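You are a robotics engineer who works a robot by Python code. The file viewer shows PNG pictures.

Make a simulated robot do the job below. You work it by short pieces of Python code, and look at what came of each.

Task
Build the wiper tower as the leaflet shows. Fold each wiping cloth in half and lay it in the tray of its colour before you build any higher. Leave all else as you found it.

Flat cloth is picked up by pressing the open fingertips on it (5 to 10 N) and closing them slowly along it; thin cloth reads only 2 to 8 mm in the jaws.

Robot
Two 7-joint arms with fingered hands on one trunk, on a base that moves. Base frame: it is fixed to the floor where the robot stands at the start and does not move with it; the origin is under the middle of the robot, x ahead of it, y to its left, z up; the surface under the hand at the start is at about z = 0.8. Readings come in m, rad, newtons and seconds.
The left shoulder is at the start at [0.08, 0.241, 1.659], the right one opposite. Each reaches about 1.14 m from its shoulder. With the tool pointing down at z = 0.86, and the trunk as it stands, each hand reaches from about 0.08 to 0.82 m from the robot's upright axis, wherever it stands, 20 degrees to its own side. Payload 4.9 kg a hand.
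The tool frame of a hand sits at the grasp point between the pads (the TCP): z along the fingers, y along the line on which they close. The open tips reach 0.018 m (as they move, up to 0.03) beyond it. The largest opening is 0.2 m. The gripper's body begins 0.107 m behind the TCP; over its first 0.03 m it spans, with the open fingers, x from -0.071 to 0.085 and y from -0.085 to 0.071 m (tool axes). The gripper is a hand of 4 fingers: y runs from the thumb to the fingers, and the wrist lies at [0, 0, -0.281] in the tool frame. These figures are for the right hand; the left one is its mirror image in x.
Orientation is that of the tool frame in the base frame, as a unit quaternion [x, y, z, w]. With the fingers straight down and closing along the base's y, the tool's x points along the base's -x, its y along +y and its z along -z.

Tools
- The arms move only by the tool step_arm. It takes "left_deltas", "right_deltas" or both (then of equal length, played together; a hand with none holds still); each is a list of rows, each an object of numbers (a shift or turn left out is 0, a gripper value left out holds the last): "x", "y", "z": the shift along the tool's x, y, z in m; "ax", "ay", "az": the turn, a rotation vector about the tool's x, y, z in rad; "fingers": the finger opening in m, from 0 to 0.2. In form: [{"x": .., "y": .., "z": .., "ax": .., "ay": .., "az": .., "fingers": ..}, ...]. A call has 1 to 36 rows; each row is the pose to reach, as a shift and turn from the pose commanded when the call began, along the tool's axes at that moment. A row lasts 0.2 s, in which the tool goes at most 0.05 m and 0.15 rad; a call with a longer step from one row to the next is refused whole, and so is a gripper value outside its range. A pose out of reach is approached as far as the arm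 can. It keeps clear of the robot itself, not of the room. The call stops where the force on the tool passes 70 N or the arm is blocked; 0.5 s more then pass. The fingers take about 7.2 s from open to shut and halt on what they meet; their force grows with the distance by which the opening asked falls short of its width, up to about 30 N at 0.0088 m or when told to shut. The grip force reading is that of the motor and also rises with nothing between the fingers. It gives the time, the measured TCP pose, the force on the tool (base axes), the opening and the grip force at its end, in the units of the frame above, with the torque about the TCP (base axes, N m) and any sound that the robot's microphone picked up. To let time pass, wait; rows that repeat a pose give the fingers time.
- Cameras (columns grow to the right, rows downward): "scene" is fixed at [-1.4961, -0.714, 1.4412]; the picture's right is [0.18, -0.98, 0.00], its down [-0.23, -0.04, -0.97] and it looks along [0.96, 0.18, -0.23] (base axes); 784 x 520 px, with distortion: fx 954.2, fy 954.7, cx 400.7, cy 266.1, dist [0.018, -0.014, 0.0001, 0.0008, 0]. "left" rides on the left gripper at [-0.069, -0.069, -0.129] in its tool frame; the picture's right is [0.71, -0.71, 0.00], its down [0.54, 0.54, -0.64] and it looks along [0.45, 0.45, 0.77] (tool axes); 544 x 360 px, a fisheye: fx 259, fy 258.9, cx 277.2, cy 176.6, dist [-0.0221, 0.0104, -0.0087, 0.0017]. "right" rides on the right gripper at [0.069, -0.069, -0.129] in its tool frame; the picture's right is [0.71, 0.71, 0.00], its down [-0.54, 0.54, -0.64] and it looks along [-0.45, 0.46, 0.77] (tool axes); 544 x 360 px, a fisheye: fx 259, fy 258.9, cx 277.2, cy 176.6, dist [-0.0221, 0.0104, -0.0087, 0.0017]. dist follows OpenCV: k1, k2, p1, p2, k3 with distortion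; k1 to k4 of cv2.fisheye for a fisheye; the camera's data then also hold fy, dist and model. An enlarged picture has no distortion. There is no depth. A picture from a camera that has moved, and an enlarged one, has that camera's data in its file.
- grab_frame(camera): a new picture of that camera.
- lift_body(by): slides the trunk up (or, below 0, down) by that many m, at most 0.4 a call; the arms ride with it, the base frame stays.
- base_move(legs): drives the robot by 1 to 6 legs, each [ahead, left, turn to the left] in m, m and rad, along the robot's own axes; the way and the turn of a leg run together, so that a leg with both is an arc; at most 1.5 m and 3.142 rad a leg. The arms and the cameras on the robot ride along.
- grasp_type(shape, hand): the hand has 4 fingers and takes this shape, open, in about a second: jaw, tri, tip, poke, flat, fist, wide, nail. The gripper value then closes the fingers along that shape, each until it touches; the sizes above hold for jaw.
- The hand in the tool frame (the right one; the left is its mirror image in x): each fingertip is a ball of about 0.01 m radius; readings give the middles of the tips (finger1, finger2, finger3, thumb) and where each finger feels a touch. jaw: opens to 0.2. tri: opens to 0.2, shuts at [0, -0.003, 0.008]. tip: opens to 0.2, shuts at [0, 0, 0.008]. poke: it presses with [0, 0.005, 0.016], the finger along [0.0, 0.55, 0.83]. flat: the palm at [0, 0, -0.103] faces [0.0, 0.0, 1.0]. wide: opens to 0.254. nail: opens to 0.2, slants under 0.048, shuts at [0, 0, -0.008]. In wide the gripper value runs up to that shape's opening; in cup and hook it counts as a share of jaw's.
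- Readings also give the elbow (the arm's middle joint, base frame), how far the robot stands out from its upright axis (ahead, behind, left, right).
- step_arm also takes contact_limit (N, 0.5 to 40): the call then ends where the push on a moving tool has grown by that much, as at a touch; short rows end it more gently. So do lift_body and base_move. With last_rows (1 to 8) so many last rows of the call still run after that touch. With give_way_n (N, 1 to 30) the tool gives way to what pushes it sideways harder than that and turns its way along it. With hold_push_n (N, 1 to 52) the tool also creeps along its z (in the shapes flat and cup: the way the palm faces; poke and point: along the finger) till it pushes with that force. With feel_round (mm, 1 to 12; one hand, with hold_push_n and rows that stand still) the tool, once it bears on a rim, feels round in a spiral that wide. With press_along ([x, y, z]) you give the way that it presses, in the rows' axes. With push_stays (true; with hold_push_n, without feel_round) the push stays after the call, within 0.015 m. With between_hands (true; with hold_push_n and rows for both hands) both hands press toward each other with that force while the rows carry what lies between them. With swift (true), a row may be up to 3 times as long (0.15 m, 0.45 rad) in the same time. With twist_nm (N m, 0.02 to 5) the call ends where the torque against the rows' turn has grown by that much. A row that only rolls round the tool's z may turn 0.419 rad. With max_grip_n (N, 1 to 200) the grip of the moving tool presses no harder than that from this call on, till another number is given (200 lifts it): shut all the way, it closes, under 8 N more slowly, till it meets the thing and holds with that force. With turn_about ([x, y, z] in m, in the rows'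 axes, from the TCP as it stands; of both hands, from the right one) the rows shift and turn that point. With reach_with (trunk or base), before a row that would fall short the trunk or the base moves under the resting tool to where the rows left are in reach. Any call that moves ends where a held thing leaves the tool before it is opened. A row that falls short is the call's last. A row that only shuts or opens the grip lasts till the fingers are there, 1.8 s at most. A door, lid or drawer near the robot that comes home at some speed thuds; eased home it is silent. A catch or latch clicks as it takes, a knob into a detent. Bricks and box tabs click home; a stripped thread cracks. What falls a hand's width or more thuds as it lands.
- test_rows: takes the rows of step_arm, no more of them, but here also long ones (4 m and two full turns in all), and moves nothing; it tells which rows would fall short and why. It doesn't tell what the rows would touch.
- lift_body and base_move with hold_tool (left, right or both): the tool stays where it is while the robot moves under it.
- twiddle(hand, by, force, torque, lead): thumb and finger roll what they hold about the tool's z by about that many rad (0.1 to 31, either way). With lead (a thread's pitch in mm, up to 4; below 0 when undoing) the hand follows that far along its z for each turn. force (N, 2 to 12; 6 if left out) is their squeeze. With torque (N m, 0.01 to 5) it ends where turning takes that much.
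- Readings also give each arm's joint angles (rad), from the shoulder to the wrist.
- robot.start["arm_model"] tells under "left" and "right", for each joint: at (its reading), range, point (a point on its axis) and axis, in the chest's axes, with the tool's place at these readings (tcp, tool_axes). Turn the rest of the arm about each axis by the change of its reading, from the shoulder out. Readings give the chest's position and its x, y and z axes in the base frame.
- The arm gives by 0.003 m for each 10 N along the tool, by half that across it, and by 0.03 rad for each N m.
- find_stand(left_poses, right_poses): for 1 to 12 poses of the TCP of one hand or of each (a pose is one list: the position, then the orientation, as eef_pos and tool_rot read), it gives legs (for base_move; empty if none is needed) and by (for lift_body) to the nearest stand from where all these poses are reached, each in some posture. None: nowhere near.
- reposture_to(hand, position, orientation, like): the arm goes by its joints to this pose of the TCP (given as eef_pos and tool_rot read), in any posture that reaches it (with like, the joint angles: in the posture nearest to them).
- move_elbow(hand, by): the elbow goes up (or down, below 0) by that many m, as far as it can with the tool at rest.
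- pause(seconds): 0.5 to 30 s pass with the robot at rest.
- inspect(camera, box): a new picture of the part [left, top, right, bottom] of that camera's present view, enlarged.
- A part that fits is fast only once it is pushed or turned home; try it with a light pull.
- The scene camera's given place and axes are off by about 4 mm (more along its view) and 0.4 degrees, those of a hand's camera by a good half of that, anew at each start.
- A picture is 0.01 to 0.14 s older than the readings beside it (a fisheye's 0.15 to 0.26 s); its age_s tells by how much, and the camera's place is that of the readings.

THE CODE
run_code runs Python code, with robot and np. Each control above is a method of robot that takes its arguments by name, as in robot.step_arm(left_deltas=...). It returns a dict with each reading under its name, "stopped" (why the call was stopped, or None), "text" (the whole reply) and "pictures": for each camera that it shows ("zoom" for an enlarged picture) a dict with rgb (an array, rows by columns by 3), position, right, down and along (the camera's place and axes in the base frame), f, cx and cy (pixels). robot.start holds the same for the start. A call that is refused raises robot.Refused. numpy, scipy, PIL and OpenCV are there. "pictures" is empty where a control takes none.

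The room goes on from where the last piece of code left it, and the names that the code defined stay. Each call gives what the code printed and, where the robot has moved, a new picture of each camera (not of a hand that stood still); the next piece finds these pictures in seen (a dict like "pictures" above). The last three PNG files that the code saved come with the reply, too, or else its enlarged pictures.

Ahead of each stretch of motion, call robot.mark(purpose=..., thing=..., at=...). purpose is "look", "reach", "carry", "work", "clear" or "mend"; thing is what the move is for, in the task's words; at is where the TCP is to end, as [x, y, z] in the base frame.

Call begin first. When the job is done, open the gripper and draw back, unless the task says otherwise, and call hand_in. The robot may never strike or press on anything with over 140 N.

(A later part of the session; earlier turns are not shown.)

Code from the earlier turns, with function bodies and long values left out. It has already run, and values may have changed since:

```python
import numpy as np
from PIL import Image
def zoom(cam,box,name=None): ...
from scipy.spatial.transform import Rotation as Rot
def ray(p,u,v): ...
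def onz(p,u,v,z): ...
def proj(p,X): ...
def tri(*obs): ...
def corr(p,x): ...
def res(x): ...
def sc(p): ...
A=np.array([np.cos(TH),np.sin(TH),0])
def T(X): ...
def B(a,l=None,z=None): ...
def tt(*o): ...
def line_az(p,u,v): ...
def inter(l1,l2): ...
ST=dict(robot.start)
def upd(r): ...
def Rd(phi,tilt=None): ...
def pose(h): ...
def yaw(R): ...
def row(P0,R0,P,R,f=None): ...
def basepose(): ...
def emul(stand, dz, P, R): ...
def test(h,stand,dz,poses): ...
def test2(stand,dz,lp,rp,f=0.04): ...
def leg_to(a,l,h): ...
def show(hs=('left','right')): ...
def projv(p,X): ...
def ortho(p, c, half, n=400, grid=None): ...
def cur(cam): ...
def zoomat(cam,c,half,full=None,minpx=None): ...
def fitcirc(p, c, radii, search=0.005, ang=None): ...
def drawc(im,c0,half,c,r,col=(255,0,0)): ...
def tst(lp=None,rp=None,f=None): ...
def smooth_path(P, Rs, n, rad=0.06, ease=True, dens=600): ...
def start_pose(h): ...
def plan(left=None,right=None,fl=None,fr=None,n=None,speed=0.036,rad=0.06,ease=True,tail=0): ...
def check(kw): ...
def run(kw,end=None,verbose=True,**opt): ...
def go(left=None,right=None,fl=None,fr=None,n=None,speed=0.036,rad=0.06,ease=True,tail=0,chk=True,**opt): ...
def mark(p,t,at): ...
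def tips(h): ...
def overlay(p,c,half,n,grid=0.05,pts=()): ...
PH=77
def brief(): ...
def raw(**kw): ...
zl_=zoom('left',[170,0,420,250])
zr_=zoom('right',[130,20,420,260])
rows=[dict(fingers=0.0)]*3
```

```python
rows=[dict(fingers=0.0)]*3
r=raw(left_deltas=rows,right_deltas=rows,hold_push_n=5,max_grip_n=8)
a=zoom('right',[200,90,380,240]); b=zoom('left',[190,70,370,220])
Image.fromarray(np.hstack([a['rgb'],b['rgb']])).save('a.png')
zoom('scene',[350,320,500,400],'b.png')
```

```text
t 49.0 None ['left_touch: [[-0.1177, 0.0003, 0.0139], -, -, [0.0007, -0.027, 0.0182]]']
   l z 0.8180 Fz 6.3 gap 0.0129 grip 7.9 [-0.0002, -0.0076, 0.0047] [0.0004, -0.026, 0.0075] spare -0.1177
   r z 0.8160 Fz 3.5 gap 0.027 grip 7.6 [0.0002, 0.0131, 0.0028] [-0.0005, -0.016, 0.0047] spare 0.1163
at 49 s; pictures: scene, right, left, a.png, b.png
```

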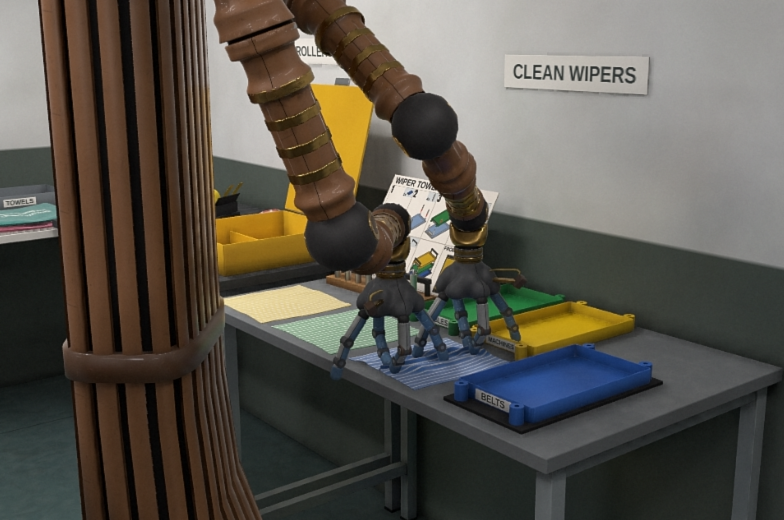

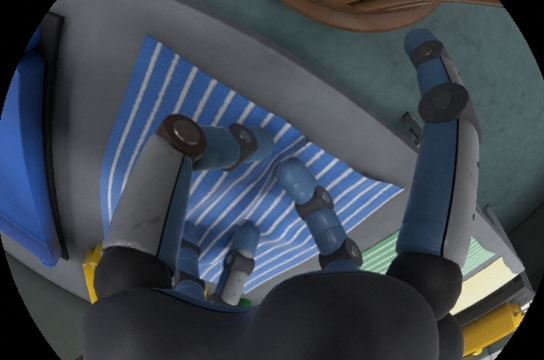

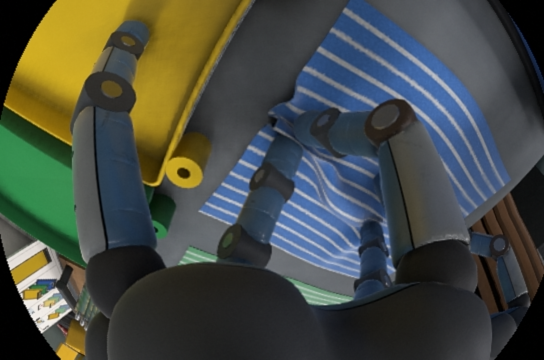

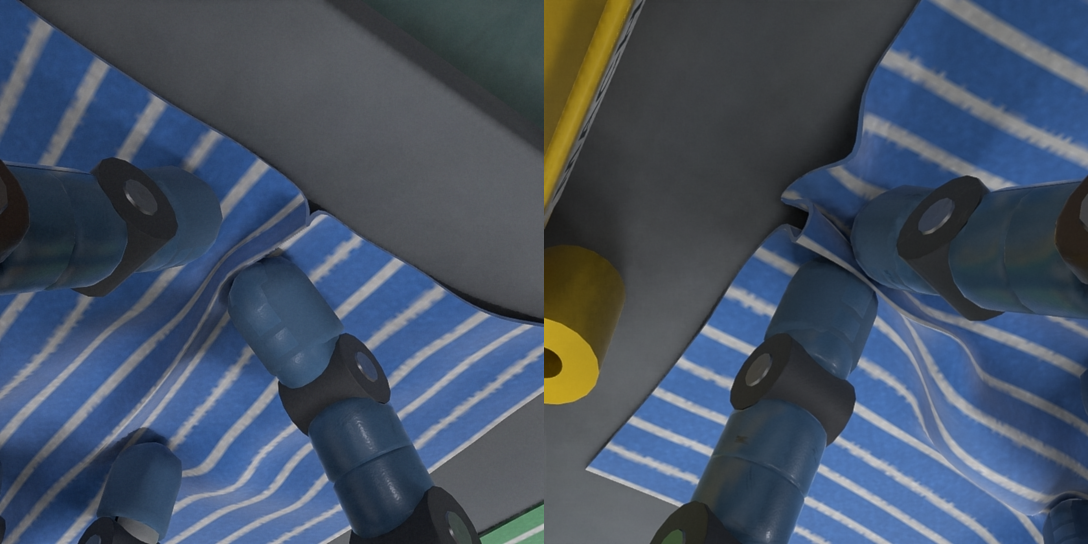

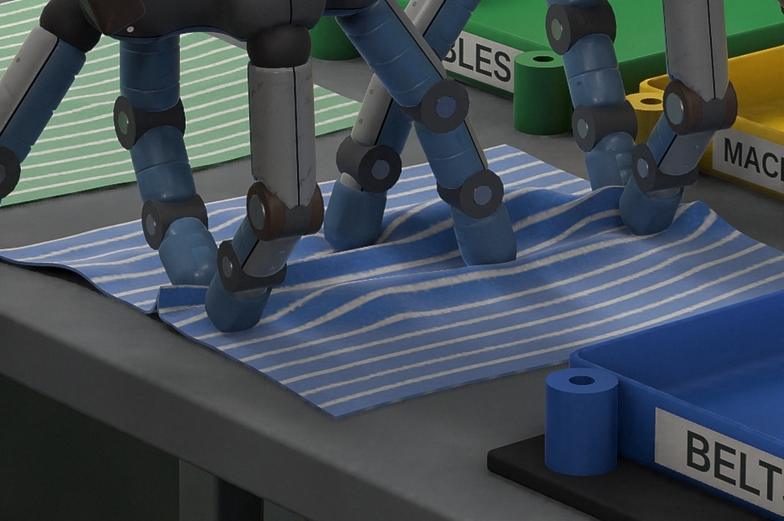

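```python
rows=[dict(fingers=0.0)]*4
r=raw(right_deltas=rows,hold_push_n=4,max_grip_n=11)
a=zoom('right',[200,90,380,240]); b=zoom('left',[190,70,370,220])
Image.fromarray(np.hstack([a['rgb'],b['rgb']])).save('a.png')
zoom('scene',[350,320,500,400],'b.png')
```

```text
t 50.3 None ['left_touch: [[-0.1179, -0.0005, 0.0136], -, -, [0.0009, -0.0272, 0.0183]]']
   l z 0.8181 Fz 6.0 gap 0.0125 grip 8.4 [0.001, -0.006, 0.0049] [0.0004, -0.026, 0.0075] spare -0.1177
   r z 0.8155 Fz 3.2 gap 0.0196 grip 11.1 [0.0005, 0.0069, 0.0008] [0.0004, -0.0107, 0.004] spare 0.1143
at 50 s; pictures: scene, right, a.png, b.png
```

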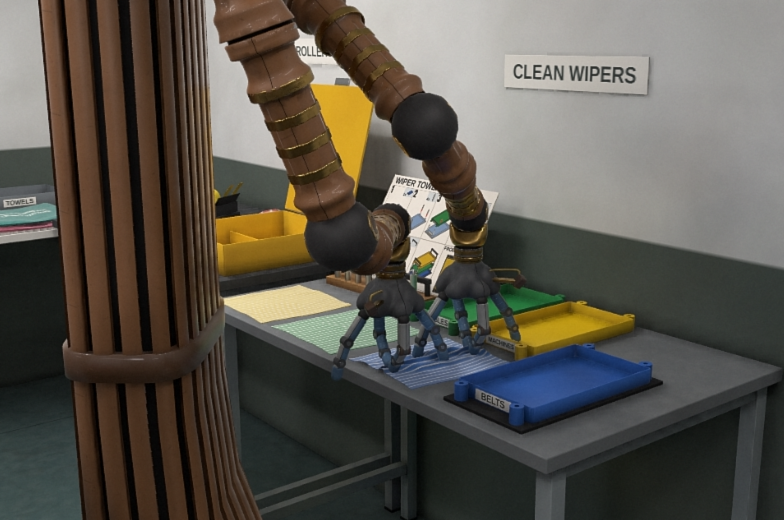

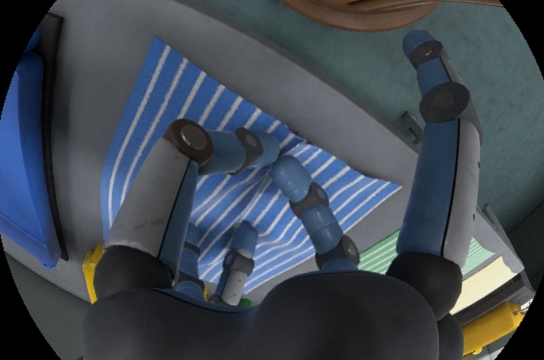

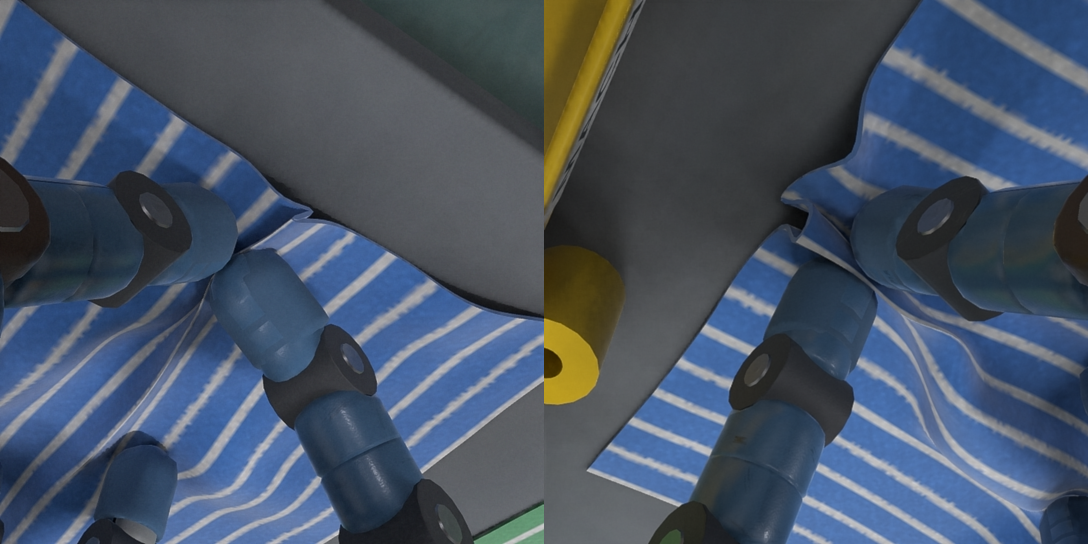

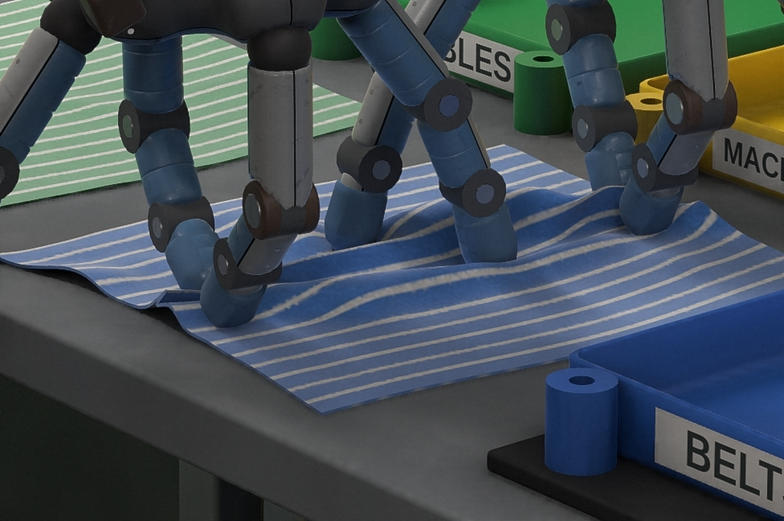

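```python
mark('work','blue wiping cloth',(0.633,-0.106,0.95))
Pl,Rl=pose('left');Pr,Rr=pose('right')
r=go(left=[(T(Pl)+[0,0,0.04],Rd(PH))],right=[(T(Pr)+[0,0,0.042],Rd(PH))],n=7)
brief()
zoom('scene',[330,290,530,410],'b.png')
```

```text
left joints allow a turn about the tool's z of: [0.873, -2.793]
right joints allow a turn about the tool's z of: [3.84, -2.269]
stopped in row 5 (right hand): the held thing left the tool; the commanded pose is now the measured one
t 51.5 stopped: stopped in row 5 (right hand): the held thing left the tool; the commanded pose is now the measured one base [  0.061  -0.099 -39.376]
left [ 0.6327 -0.1062  0.8422] yaw 77.1 z [-0.0068  0.0024 -1.    ] F [-0.2  0.6 -0.1] Tq [-0.17 -0.14  0.  ] gap 0.0123 grip 8.5
right [ 0.4337 -0.1003  0.8417] yaw 76.8 z [-0.0048  0.0029 -1.    ] F [ 0.2 -0.4 -2.6] Tq [0.11 0.03 0.05] gap 0.0076 grip 0.0
   l z 0.8422 Fz -0.1 gap 0.0123 grip 8.5 [0.001, -0.006, 0.0049] [0.0004, -0.026, 0.0075] spare -0.1156
   r z 0.8417 Fz -2.6 gap 0.0076 grip 0.0 [-0.0007, 0.0103, 0.0068] [0.0004, -0.0113, 0.0075] spare 0.1378
at 52 s; pictures: scene, right, left, b.png
```

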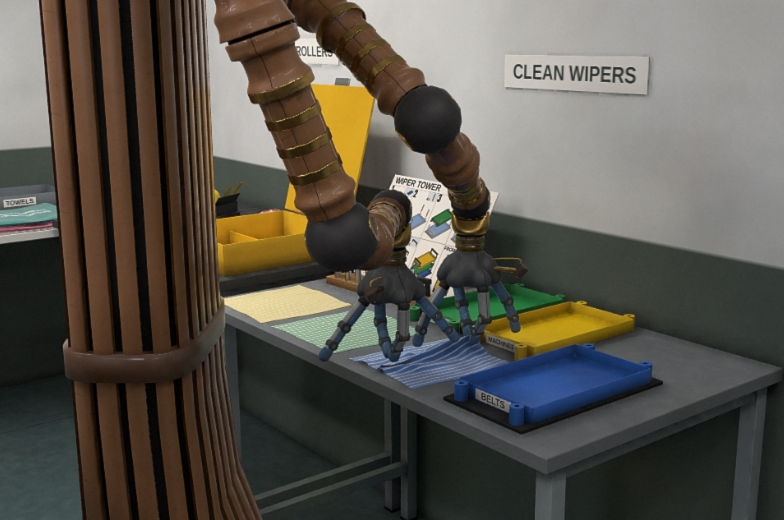

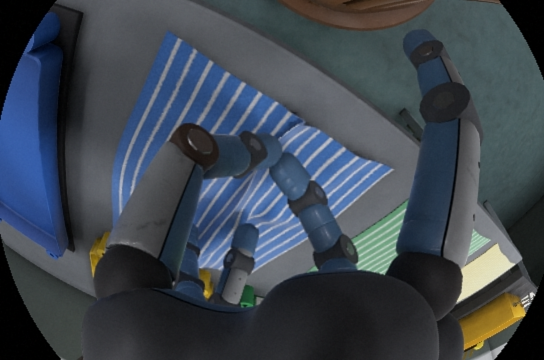

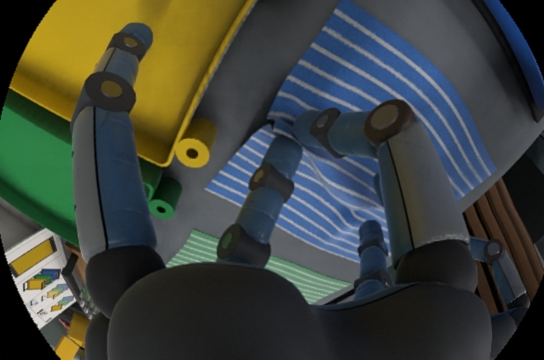

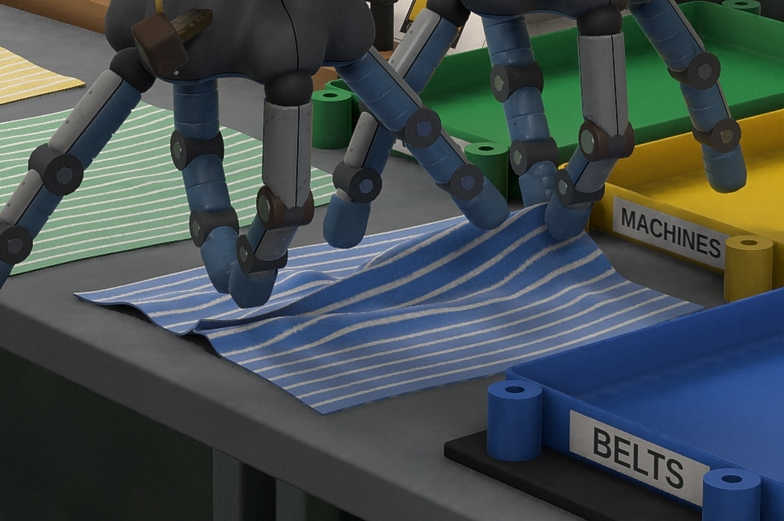

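```python
zr_=zoom('right',[150,20,420,260])
Image.fromarray(np.hstack([zr_['rgb'][:540],overlay(zr_,(0.46,-0.11,0.803),0.12,540,0.025,tips('right'))])).save('a.png')
```

```text
at 52 s; pictures: a.png
```

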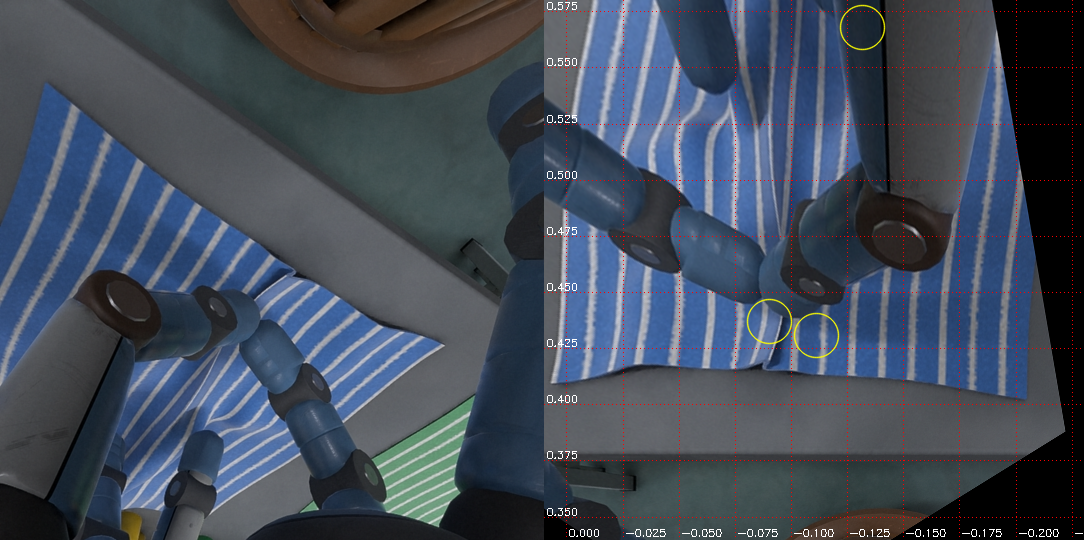

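```python
def Rt(phi,ty=0,tx=0): return Rd(phi)@Rot.from_euler('y',ty,degrees=True).as_matrix()@Rot.from_euler('x',tx,degrees=True).as_matrix()
mark('mend','blue wiping cloth',(0.434,-0.096,0.82))
r=go(right=[((0.433,-0.096,0.842),Rt(PH,-4)),((0.433,-0.096,0.822),Rt(PH,-8))],fr=0.04,n=6)
rows=[dict(fingers=0.04)]*3
r=raw(right_deltas=rows,hold_push_n=4)
rows=[dict(fingers=0.0)]*3
r=raw(right_deltas=rows,hold_push_n=4,max_grip_n=6)
a=zoom('right',[200,90,380,240],'a.png')
zoom('scene',[350,320,500,400],'b.png')
```

```text
right joints allow a turn about the tool's z of: [3.665, -2.269]
t 53.3 stopped: None base [  0.061  -0.099 -39.376]
right [ 0.4335 -0.0961  0.8221] yaw 76.8 z [ 0.1335 -0.0326 -0.9905] F [-1.8  0.1  1. ] Tq [-0.02 -0.35  0.1 ] gap 0.0409 grip 0.0
t 54.4 None []
   l z 0.8423 Fz -1.2 gap 0.0123 grip 8.3 [0.001, -0.006, 0.0049] [0.0004, -0.026, 0.0075] spare -0.1156
   r z 0.8203 Fz 1.4 gap 0.0409 grip 0.1 [0.0002, 0.0294, 0.0077] [-0.0009, -0.0295, 0.0084] spare 0.1459
t 57.1 None []
   l z 0.8425 Fz -1.0 gap 0.0123 grip 7.8 [0.001, -0.006, 0.0049] [0.0004, -0.026, 0.0075] spare -0.1156
   r z 0.8211 Fz 3.0 gap 0.0034 grip 2.5 [0.0, 0.0026, 0.0077] [-0.0002, -0.0169, 0.007] spare 0.1335
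at 57 s; pictures: scene, right, a.png, b.png
```

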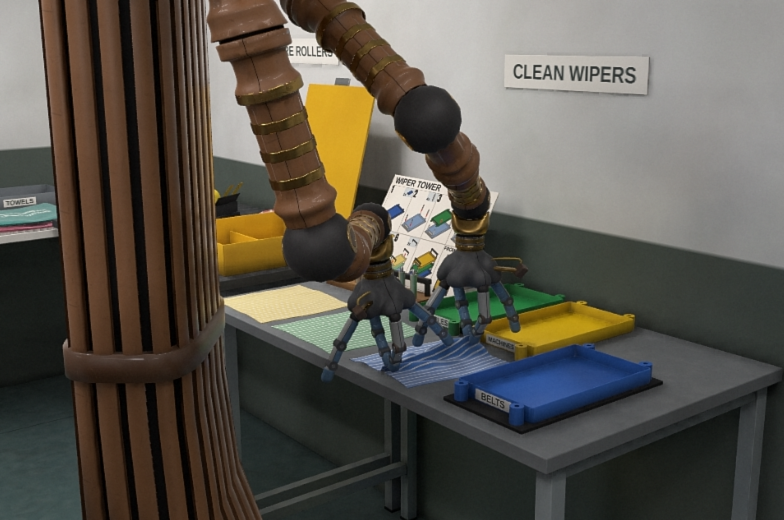

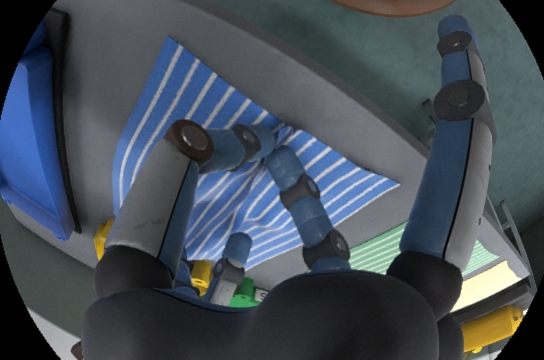

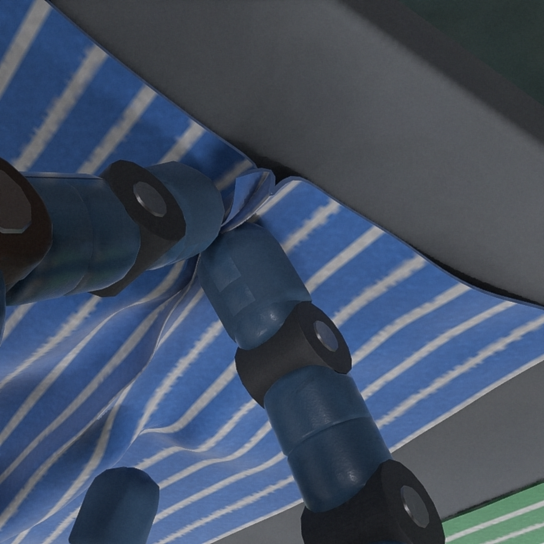

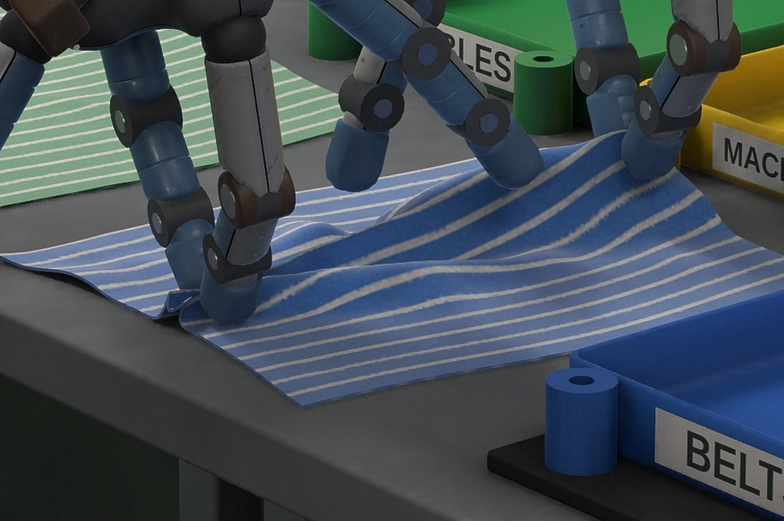

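```python
rows=[dict(fingers=0.0)]*3
r=raw(right_deltas=rows,max_grip_n=10)
mark('work','blue wiping cloth',(0.434,-0.096,0.85))
Pr,Rr=pose('right')
r=go(right=[(T(Pr)+[0,0,0.028],Rt(PH,-6))],n=5)
brief()
a=zoom('right',[200,90,380,240],'a.png')
zoom('scene',[350,310,500,400],'b.png')
```

```text
t 58.1 None []
   l z 0.8424 Fz -0.9 gap 0.0123 grip 8.6 [0.001, -0.006, 0.0049] [0.0004, -0.026, 0.0075] spare -0.1156
   r z 0.8216 Fz 4.4 gap 0.0025 grip 4.5 [0.0001, 0.0017, 0.0083] [-0.0006, -0.0167, 0.0079] spare 0.1249
right joints allow a turn about the tool's z of: [3.665, -2.094]
t 59.4 stopped: None base [  0.061  -0.099 -39.376]
right [ 0.433  -0.0962  0.8494] yaw 76.9 z [ 0.1075 -0.0268 -0.9938] F [-0.2  0.7  0.7] Tq [-0.15 -0.34  0.  ] gap 0.0027 grip 4.3
   l z 0.8424 Fz -0.8 gap 0.0123 grip 8.0 [0.001, -0.006, 0.0049] [0.0004, -0.026, 0.0075] spare -0.1156
   r z 0.8494 Fz 0.7 gap 0.0027 grip 4.3 [0.0001, 0.0017, 0.0083] [0.0003, -0.0164, 0.0063] spare 0.1243
at 60 s; pictures: scene, right, a.png, b.png
```

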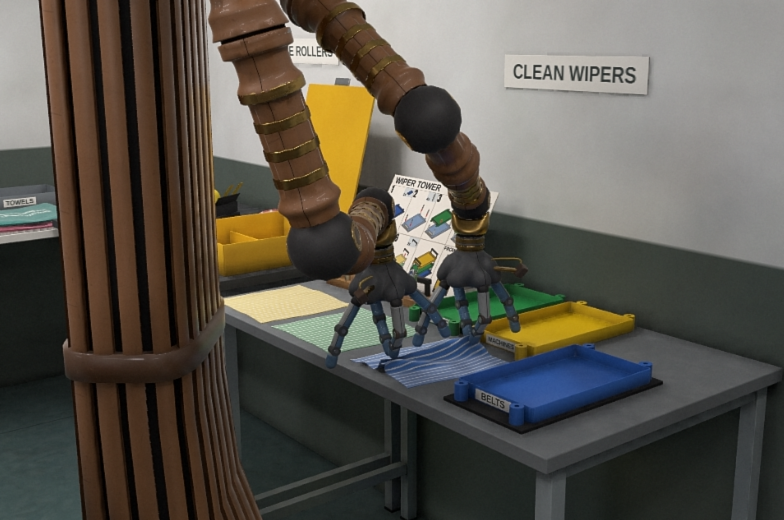

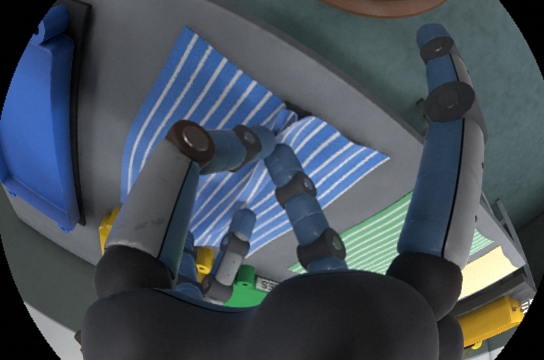

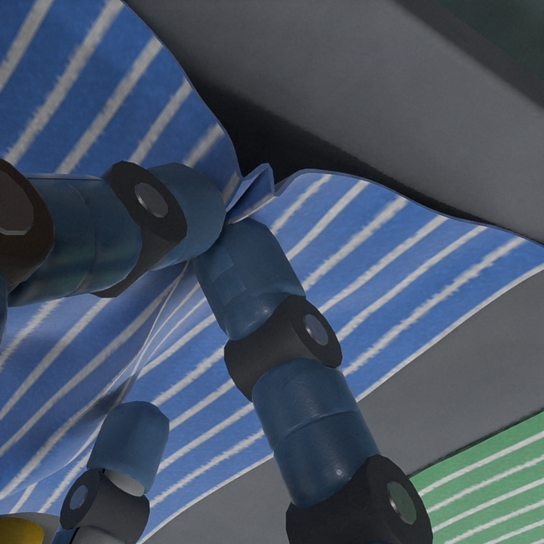

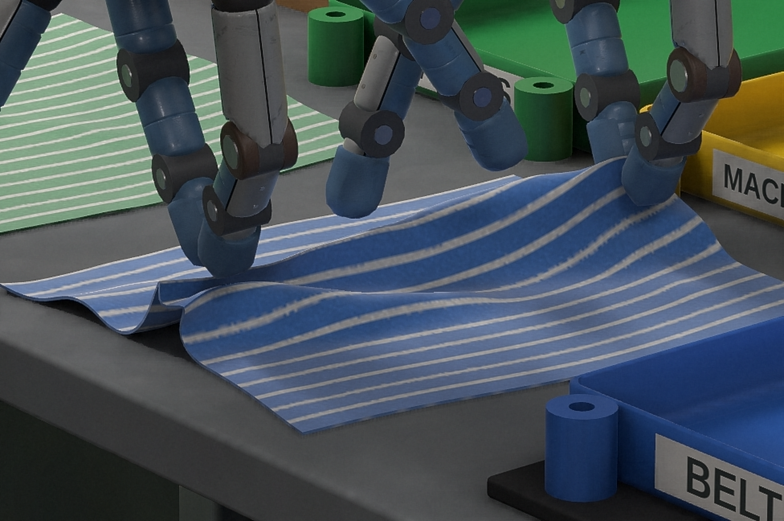

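```python
zs_=zoom('scene',[350,310,500,400]); 
print('tuft',tt((sc(zs_),160,284),(a,268,165)))
print('corner R',tt((sc(zs_),302,432),(cur('right'),187,26)))
print('hump',tt((sc(zs_),181,322),(a,238,172)))
print(tips('right'))
zoom('scene',[365,340,425,385],'b.png')
zoom('right',[240,90,340,170],'a.png')
zoom('left',[200,90,420,300],'c.png')
```

```text
tuft (array([ 0.4159, -0.0964,  0.8256]), np.float64(0.0027))
corner R (array([ 0.4027, -0.194 ,  0.7976]), np.float64(0.0001))
hump (array([ 0.4292, -0.0954,  0.8085]), np.float64(0.0052))
[array([ 0.3129, -0.0683,  0.8336]), array([ 0.4341, -0.0948,  0.8411]), array([ 0.5529, -0.1243,  0.861 ]), array([ 0.4296, -0.1123,  0.8431])]
at 60 s; pictures: b.png, a.png, c.png
```

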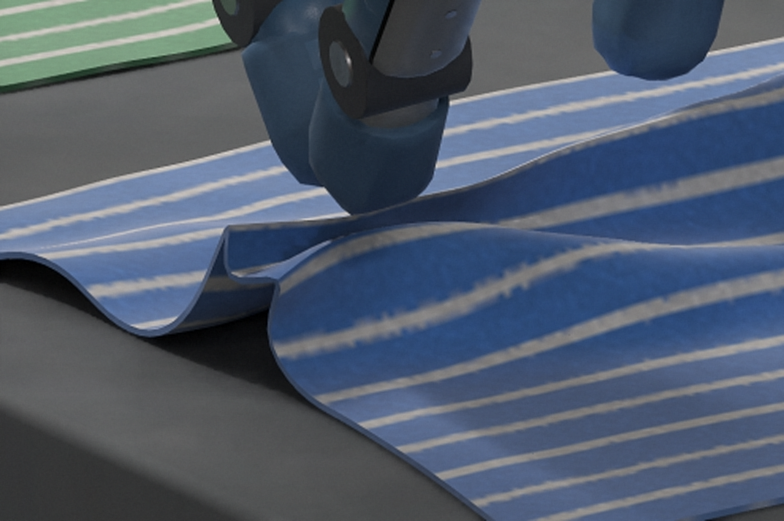

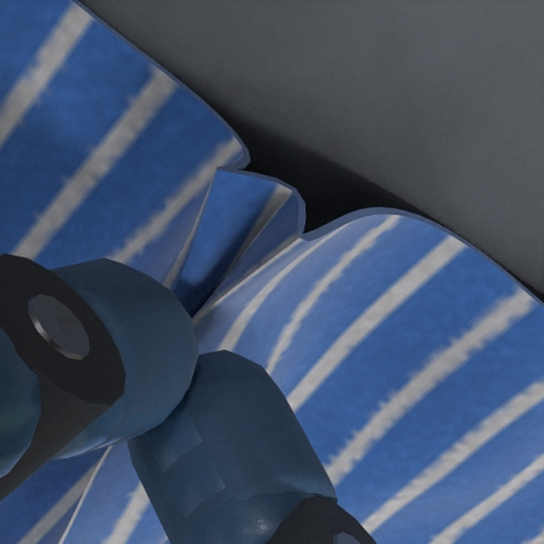

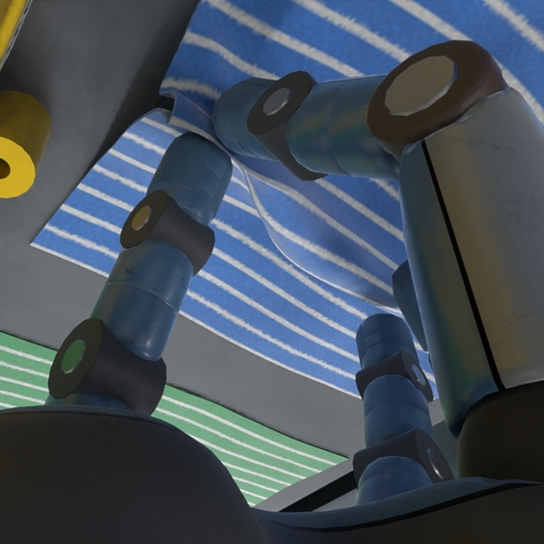

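```python
mark('work','blue wiping cloth',(0.633,-0.106,0.97))
r=go(left=[((0.632,-0.10,0.90),Rd(PH))],right=[((0.434,-0.10,0.903),Rt(PH,-3))],n=8)
brief()
zoom('scene',[330,280,520,400],'b.png')
```

```text
left joints allow a turn about the tool's z of: [0.873, -2.793]
right joints allow a turn about the tool's z of: [3.665, -2.094]
stopped in row 1 (right hand): the held thing left the tool; the commanded pose is now the measured one
t 60.6 stopped: stopped in row 1 (right hand): the held thing left the tool; the commanded pose is now the measured one base [  0.061  -0.099 -39.376]
left [ 0.6327 -0.1059  0.8437] yaw 77.1 z [-0.0068  0.0024 -1.    ] F [-0.4  1.  -0.1] Tq [-0.3  -0.18  0.04] gap 0.0123 grip 7.8
right [ 0.4332 -0.0958  0.8506] yaw 76.8 z [ 0.106  -0.0292 -0.9939] F [-0.1  0.3  1. ] Tq [-0.08 -0.3   0.05] gap 0.0 grip 2.8
   l z 0.8437 Fz -0.1 gap 0.0123 grip 7.8 [0.001, -0.006, 0.0049] [0.0004, -0.026, 0.0075] spare -0.1156
   r z 0.8506 Fz 1.0 gap 0.0 grip 2.8 [-0.0003, 0.0081, 0.0084] [-0.0001, -0.0089, 0.0089] spare 0.1464
at 61 s; pictures: scene, b.png
```

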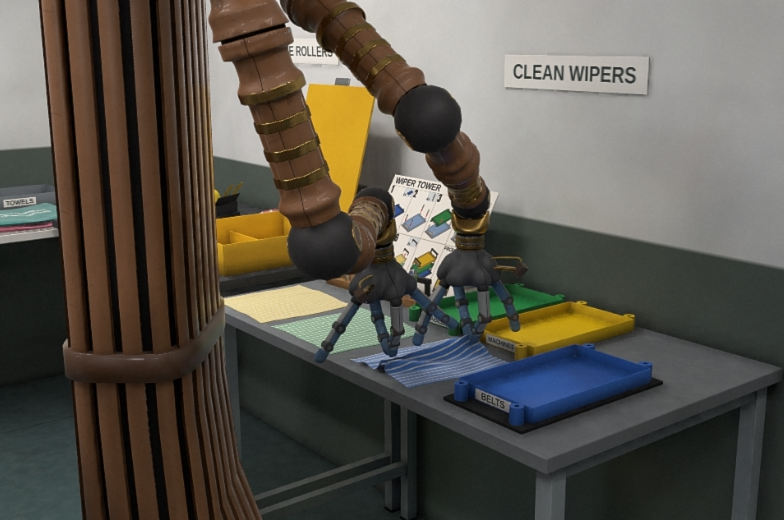

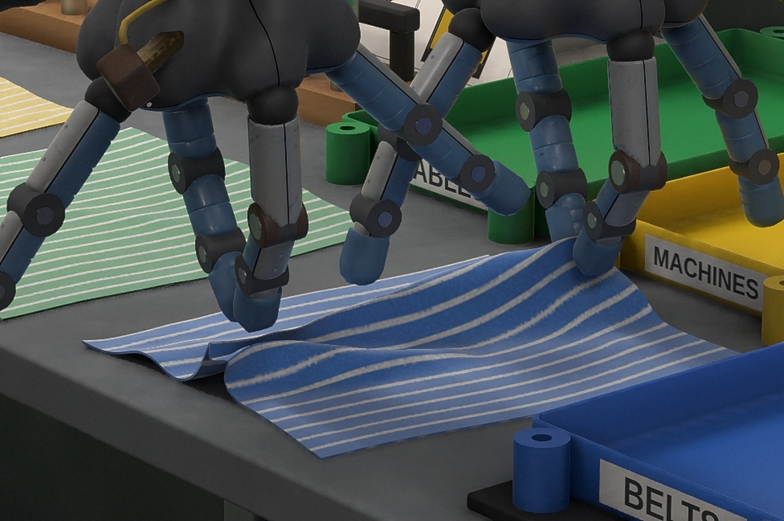

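```python
zr_=zoom('right',[150,20,420,260])
Image.fromarray(np.hstack([zr_['rgb'][:540],overlay(zr_,(0.46,-0.11,0.812),0.12,540,0.025,tips('right'))])).save('a.png')
zs_=zoom('scene',[355,335,435,392],'b.png')
```

```text
at 61 s; pictures: a.png, b.png
```

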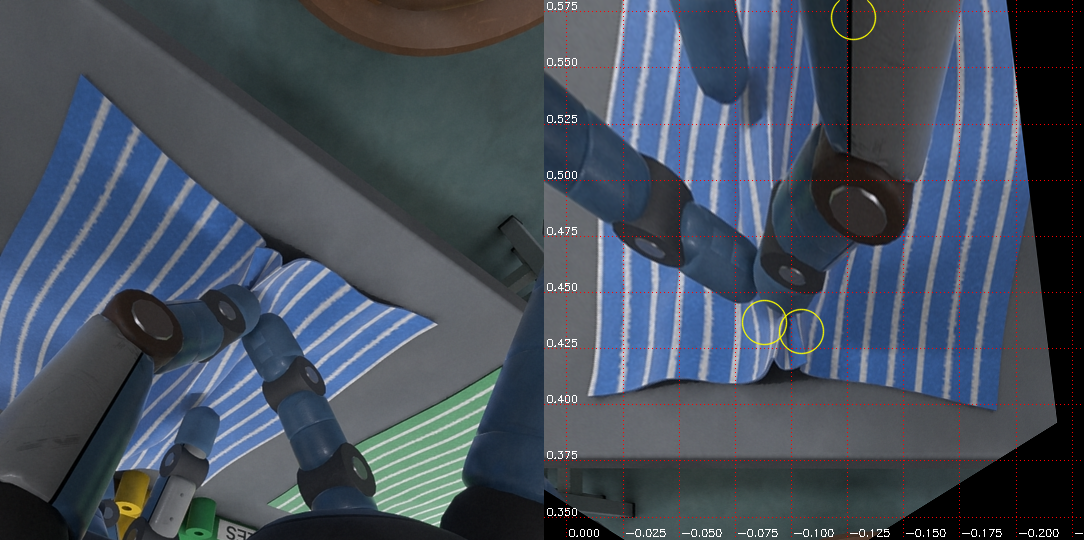

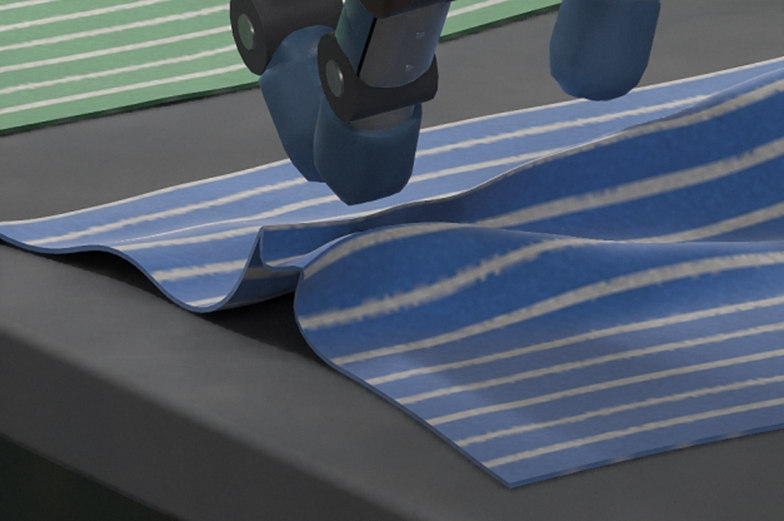

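```python
mark('mend','blue wiping cloth',(0.438,-0.098,0.82))
r=go(right=[((0.438,-0.099,0.852),Rt(PH,-8)),((0.438,-0.099,0.821),Rt(PH,-8))],fr=0.032,n=7)
rows=[dict(fingers=0.032)]*4
r=raw(right_deltas=rows,hold_push_n=7)
a=zoom('right',[200,90,380,240],'a.png')
zoom('scene',[355,335,435,392],'b.png')
```

```text
right joints allow a turn about the tool's z of: [3.665, -2.269]
t 62.6 stopped: None base [  0.061  -0.099 -39.376]
right [ 0.4379 -0.099   0.821 ] yaw 76.8 z [ 0.1311 -0.0312 -0.9909] F [ 0.8 -0.3  0.6] Tq [-0.   -0.01  0.06] gap 0.0317 grip 0.0
t 63.5 None ['right_touch: [-, [0.007, 0.0237, 0.0188], -, [0.0056, -0.0265, 0.0188]]']
   l z 0.8442 Fz -1.0 gap 0.0123 grip 7.8 [0.001, -0.006, 0.0049] [0.0004, -0.026, 0.0075] spare -0.1156
   r z 0.8198 Fz 7.0 gap 0.0321 grip 0.1 [-0.0004, 0.0264, 0.008] [0.0001, -0.0248, 0.0086] spare 0.1464
at 64 s; pictures: scene, right, a.png, b.png
```

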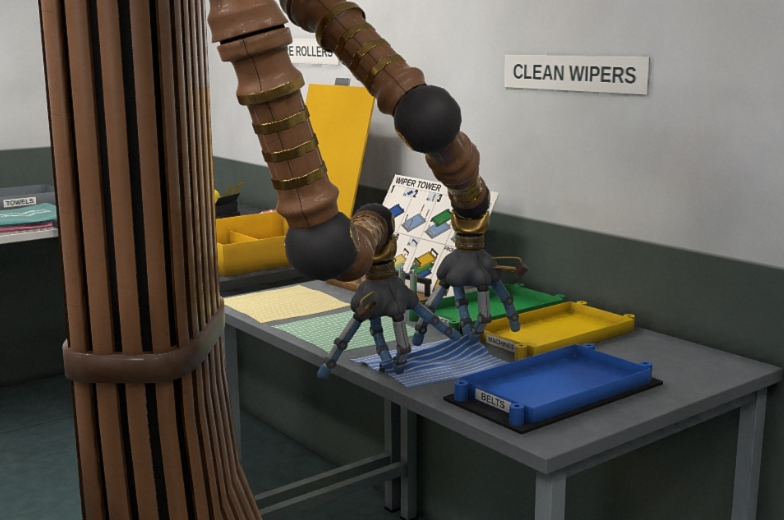

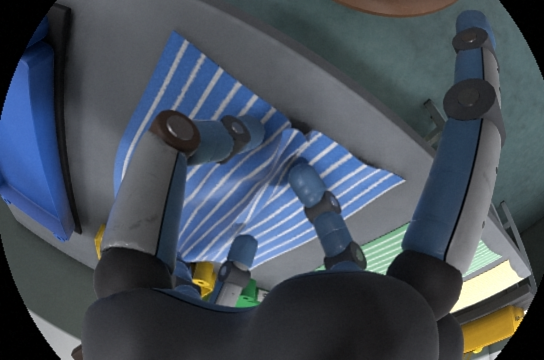

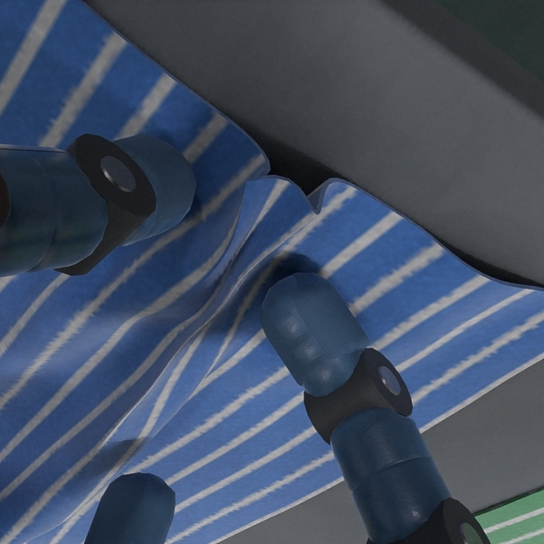

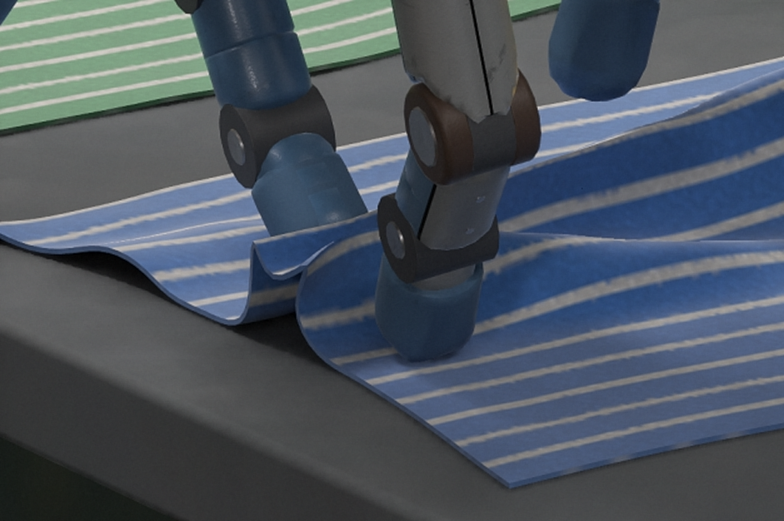

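```python
mark('work','blue wiping cloth',(0.438,-0.098,0.82))
rows=[dict(z=-0.0015,fingers=0.032)]+[dict(z=-0.0015,fingers=0.0)]*4
r=raw(right_deltas=rows,max_grip_n=9)
a=zoom('right',[200,90,380,240],'a.png')
zoom('scene',[355,335,435,392],'b.png')
```

```text
t 66.6 None ['right_touch: [-, [0.0066, 0.0111, 0.0234], -, -]']
   l z 0.8444 Fz -0.9 gap 0.0123 grip 7.9 [0.001, -0.006, 0.0049] [0.0004, -0.026, 0.0075] spare -0.1156
   r z 0.8238 Fz 10.9 gap 0.0 grip 9.1 [-0.0006, 0.0093, 0.0123] [-0.0003, -0.0104, 0.0118] spare 0.1209
at 67 s; pictures: scene, right, a.png, b.png
```

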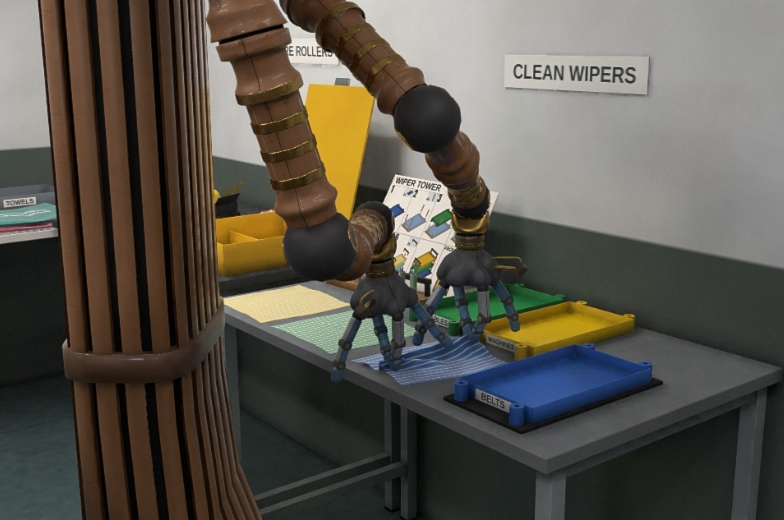

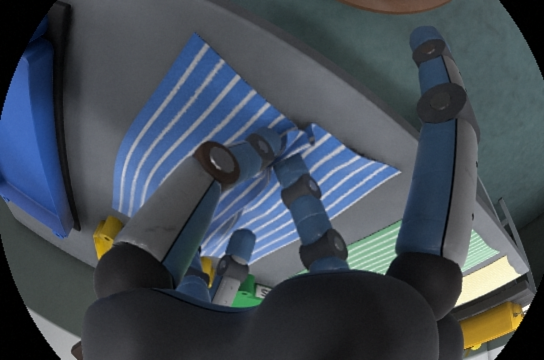

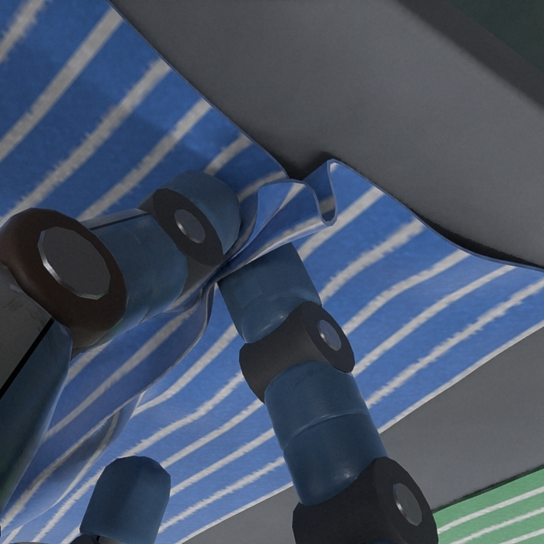

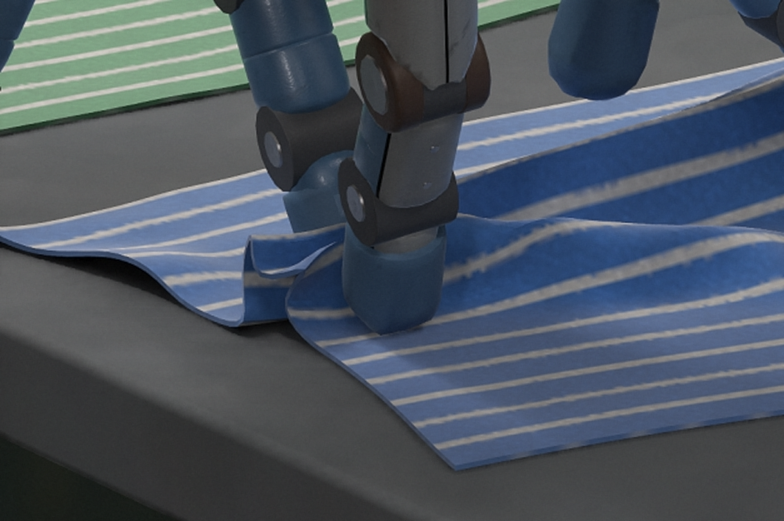

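```python
mark('work','blue wiping cloth',(0.633,-0.106,0.97))
r=go(left=[((0.632,-0.103,0.85),Rd(PH)),((0.632,-0.098,0.96),Rd(PH))],right=[((0.437,-0.10,0.856),Rt(PH,-6)),((0.434,-0.108,0.966),Rt(PH,-3))],n=14)
brief()
zoom('scene',[330,250,520,400],'b.png')
```

```text
left joints allow a turn about the tool's z of: [0.873, -2.967]
right joints allow a turn about the tool's z of: [3.84, -2.094]
t 70.4 stopped: None base [  0.061  -0.099 -39.376]
left [ 0.6328 -0.0985  0.9594] yaw 77.1 z [-0.0034 -0.0029 -1.    ] F [-1.1  1.3 -0.9] Tq [-0.32 -0.24 -0.09] gap 0.0123 grip 7.9
right [ 0.4338 -0.1093  0.961 ] yaw 76.6 z [ 0.0499 -0.0186 -0.9986] F [-0.2  0.2 -2.8] Tq [-0.08 -0.18 -0.08] gap 0.0 grip 4.7
   l z 0.9594 Fz -0.9 gap 0.0123 grip 7.9 [0.001, -0.006, 0.0049] [0.0004, -0.026, 0.0075] spare -0.1156
   r z 0.9610 Fz -2.8 gap 0.0 grip 4.7 [-0.0007, 0.0092, 0.0129] [-0.0003, -0.0097, 0.0115] spare 0.1254
at 71 s; pictures: scene, right, left, b.png
```

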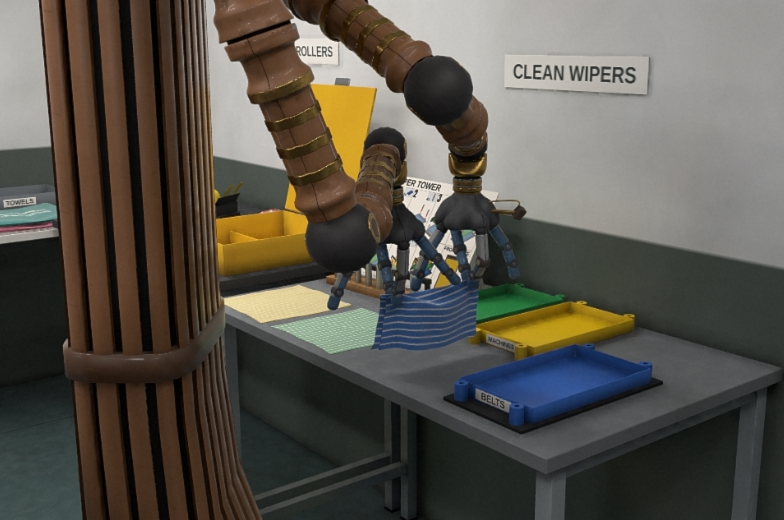

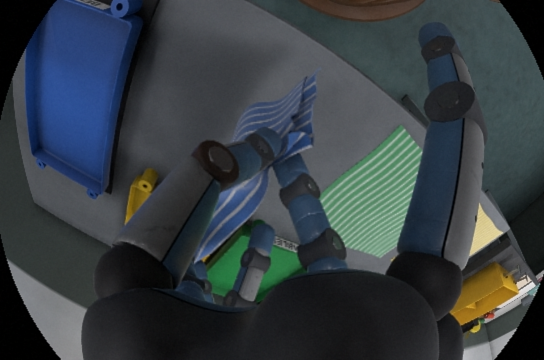

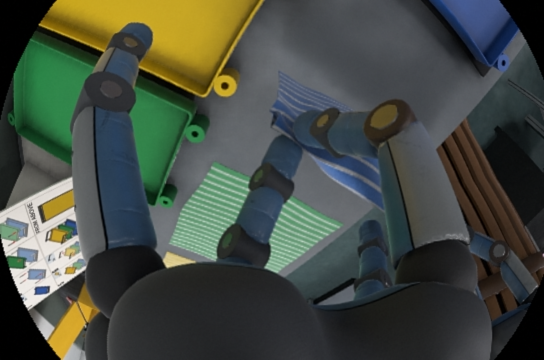

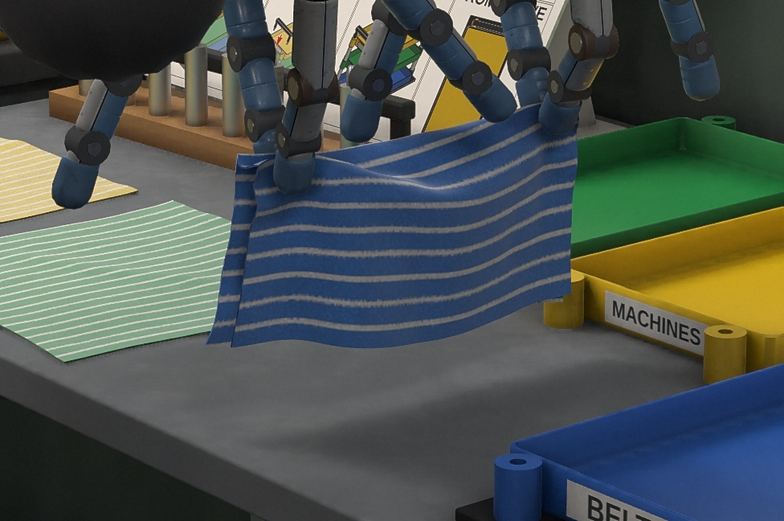

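```python
def pinch_pose(h,p,R,off):
    return (T(B(*p)-R@np.array(off)),R)
def midtip(h):
    t=np.array(ST[h+'_fingertips']); return (t[1]+t[3])/2
def laypath(h,a0,a1,pts,ph,ty=0):
    off=midtip(h); out=[]
    for (fa,l,z,tl) in pts:
        R=Rot.from_rotvec(np.radians(tl)*A).as_matrix()@Rt(ph,ty)
        out.append(pinch_pose(h,(a0+(a1-a0)*fa,l,z),R,off))
    return out
print(T((Rot.from_rotvec(np.radians(20)*A).as_matrix()@Rd(PH))[:,2]))
pa={h:T(pose(h)[0]+pose(h)[1]@midtip(h)) for h in('left','right')}; print(pa)
pts=[(1,-0.25,0.948,0),(1,-0.30,0.926,3),(1,-0.35,0.877,10),(1,-0.39,0.846,17),(1,-0.417,0.834,20)]
lp=laypath('left',pa['left'][0],pa['left'][0]+0.066,pts,PH); rp=laypath('right',pa['right'][0],pa['right'][0]+0.064,pts,PH,-2)
print(lp[-1][0],rp[-1][0])
mark('carry','blue wiping cloth',lp[-1][0])
r=go(left=lp,right=rp,n=28,rad=0.03)
brief()
zoom('scene',[440,300,670,440],'b.png')
```

```text
[-0.      0.342  -0.9397]
{'left': array([ 0.6285, -0.114 ,  0.9533]), 'right': array([ 0.4349, -0.1099,  0.9488])}
[ 0.6988 -0.4046  0.8451] [ 0.498  -0.4207  0.8456]
left joints allow a turn about the tool's z of: [4.887, -1.047]
right joints allow a turn about the tool's z of: [4.538, -1.92]
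t 77.3 stopped: None base [  0.061  -0.099 -39.376]
left [ 0.6993 -0.4044  0.8443] yaw 75.9 z [ 0.0019  0.3375 -0.9413] F [-1.9  0.2 -0.3] Tq [-0.07 -0.31 -0.24] gap 0.0123 grip 8.3
right [ 0.4992 -0.421   0.8457] yaw 76.3 z [ 0.0357  0.3317 -0.9427] F [-0.9 -0.5  0.1] Tq [ 0.11 -0.19 -0.22] gap 0.0 grip 4.1
   l z 0.8443 Fz -0.3 gap 0.0123 grip 8.3 [0.001, -0.006, 0.0049] [0.0004, -0.026, 0.0075] spare -0.1156
   r z 0.8457 Fz 0.1 gap 0.0 grip 4.1 [-0.0006, 0.0103, 0.0128] [-0.0003, -0.0097, 0.0115] spare 0.1254
at 77 s; pictures: scene, right, left, b.png
```

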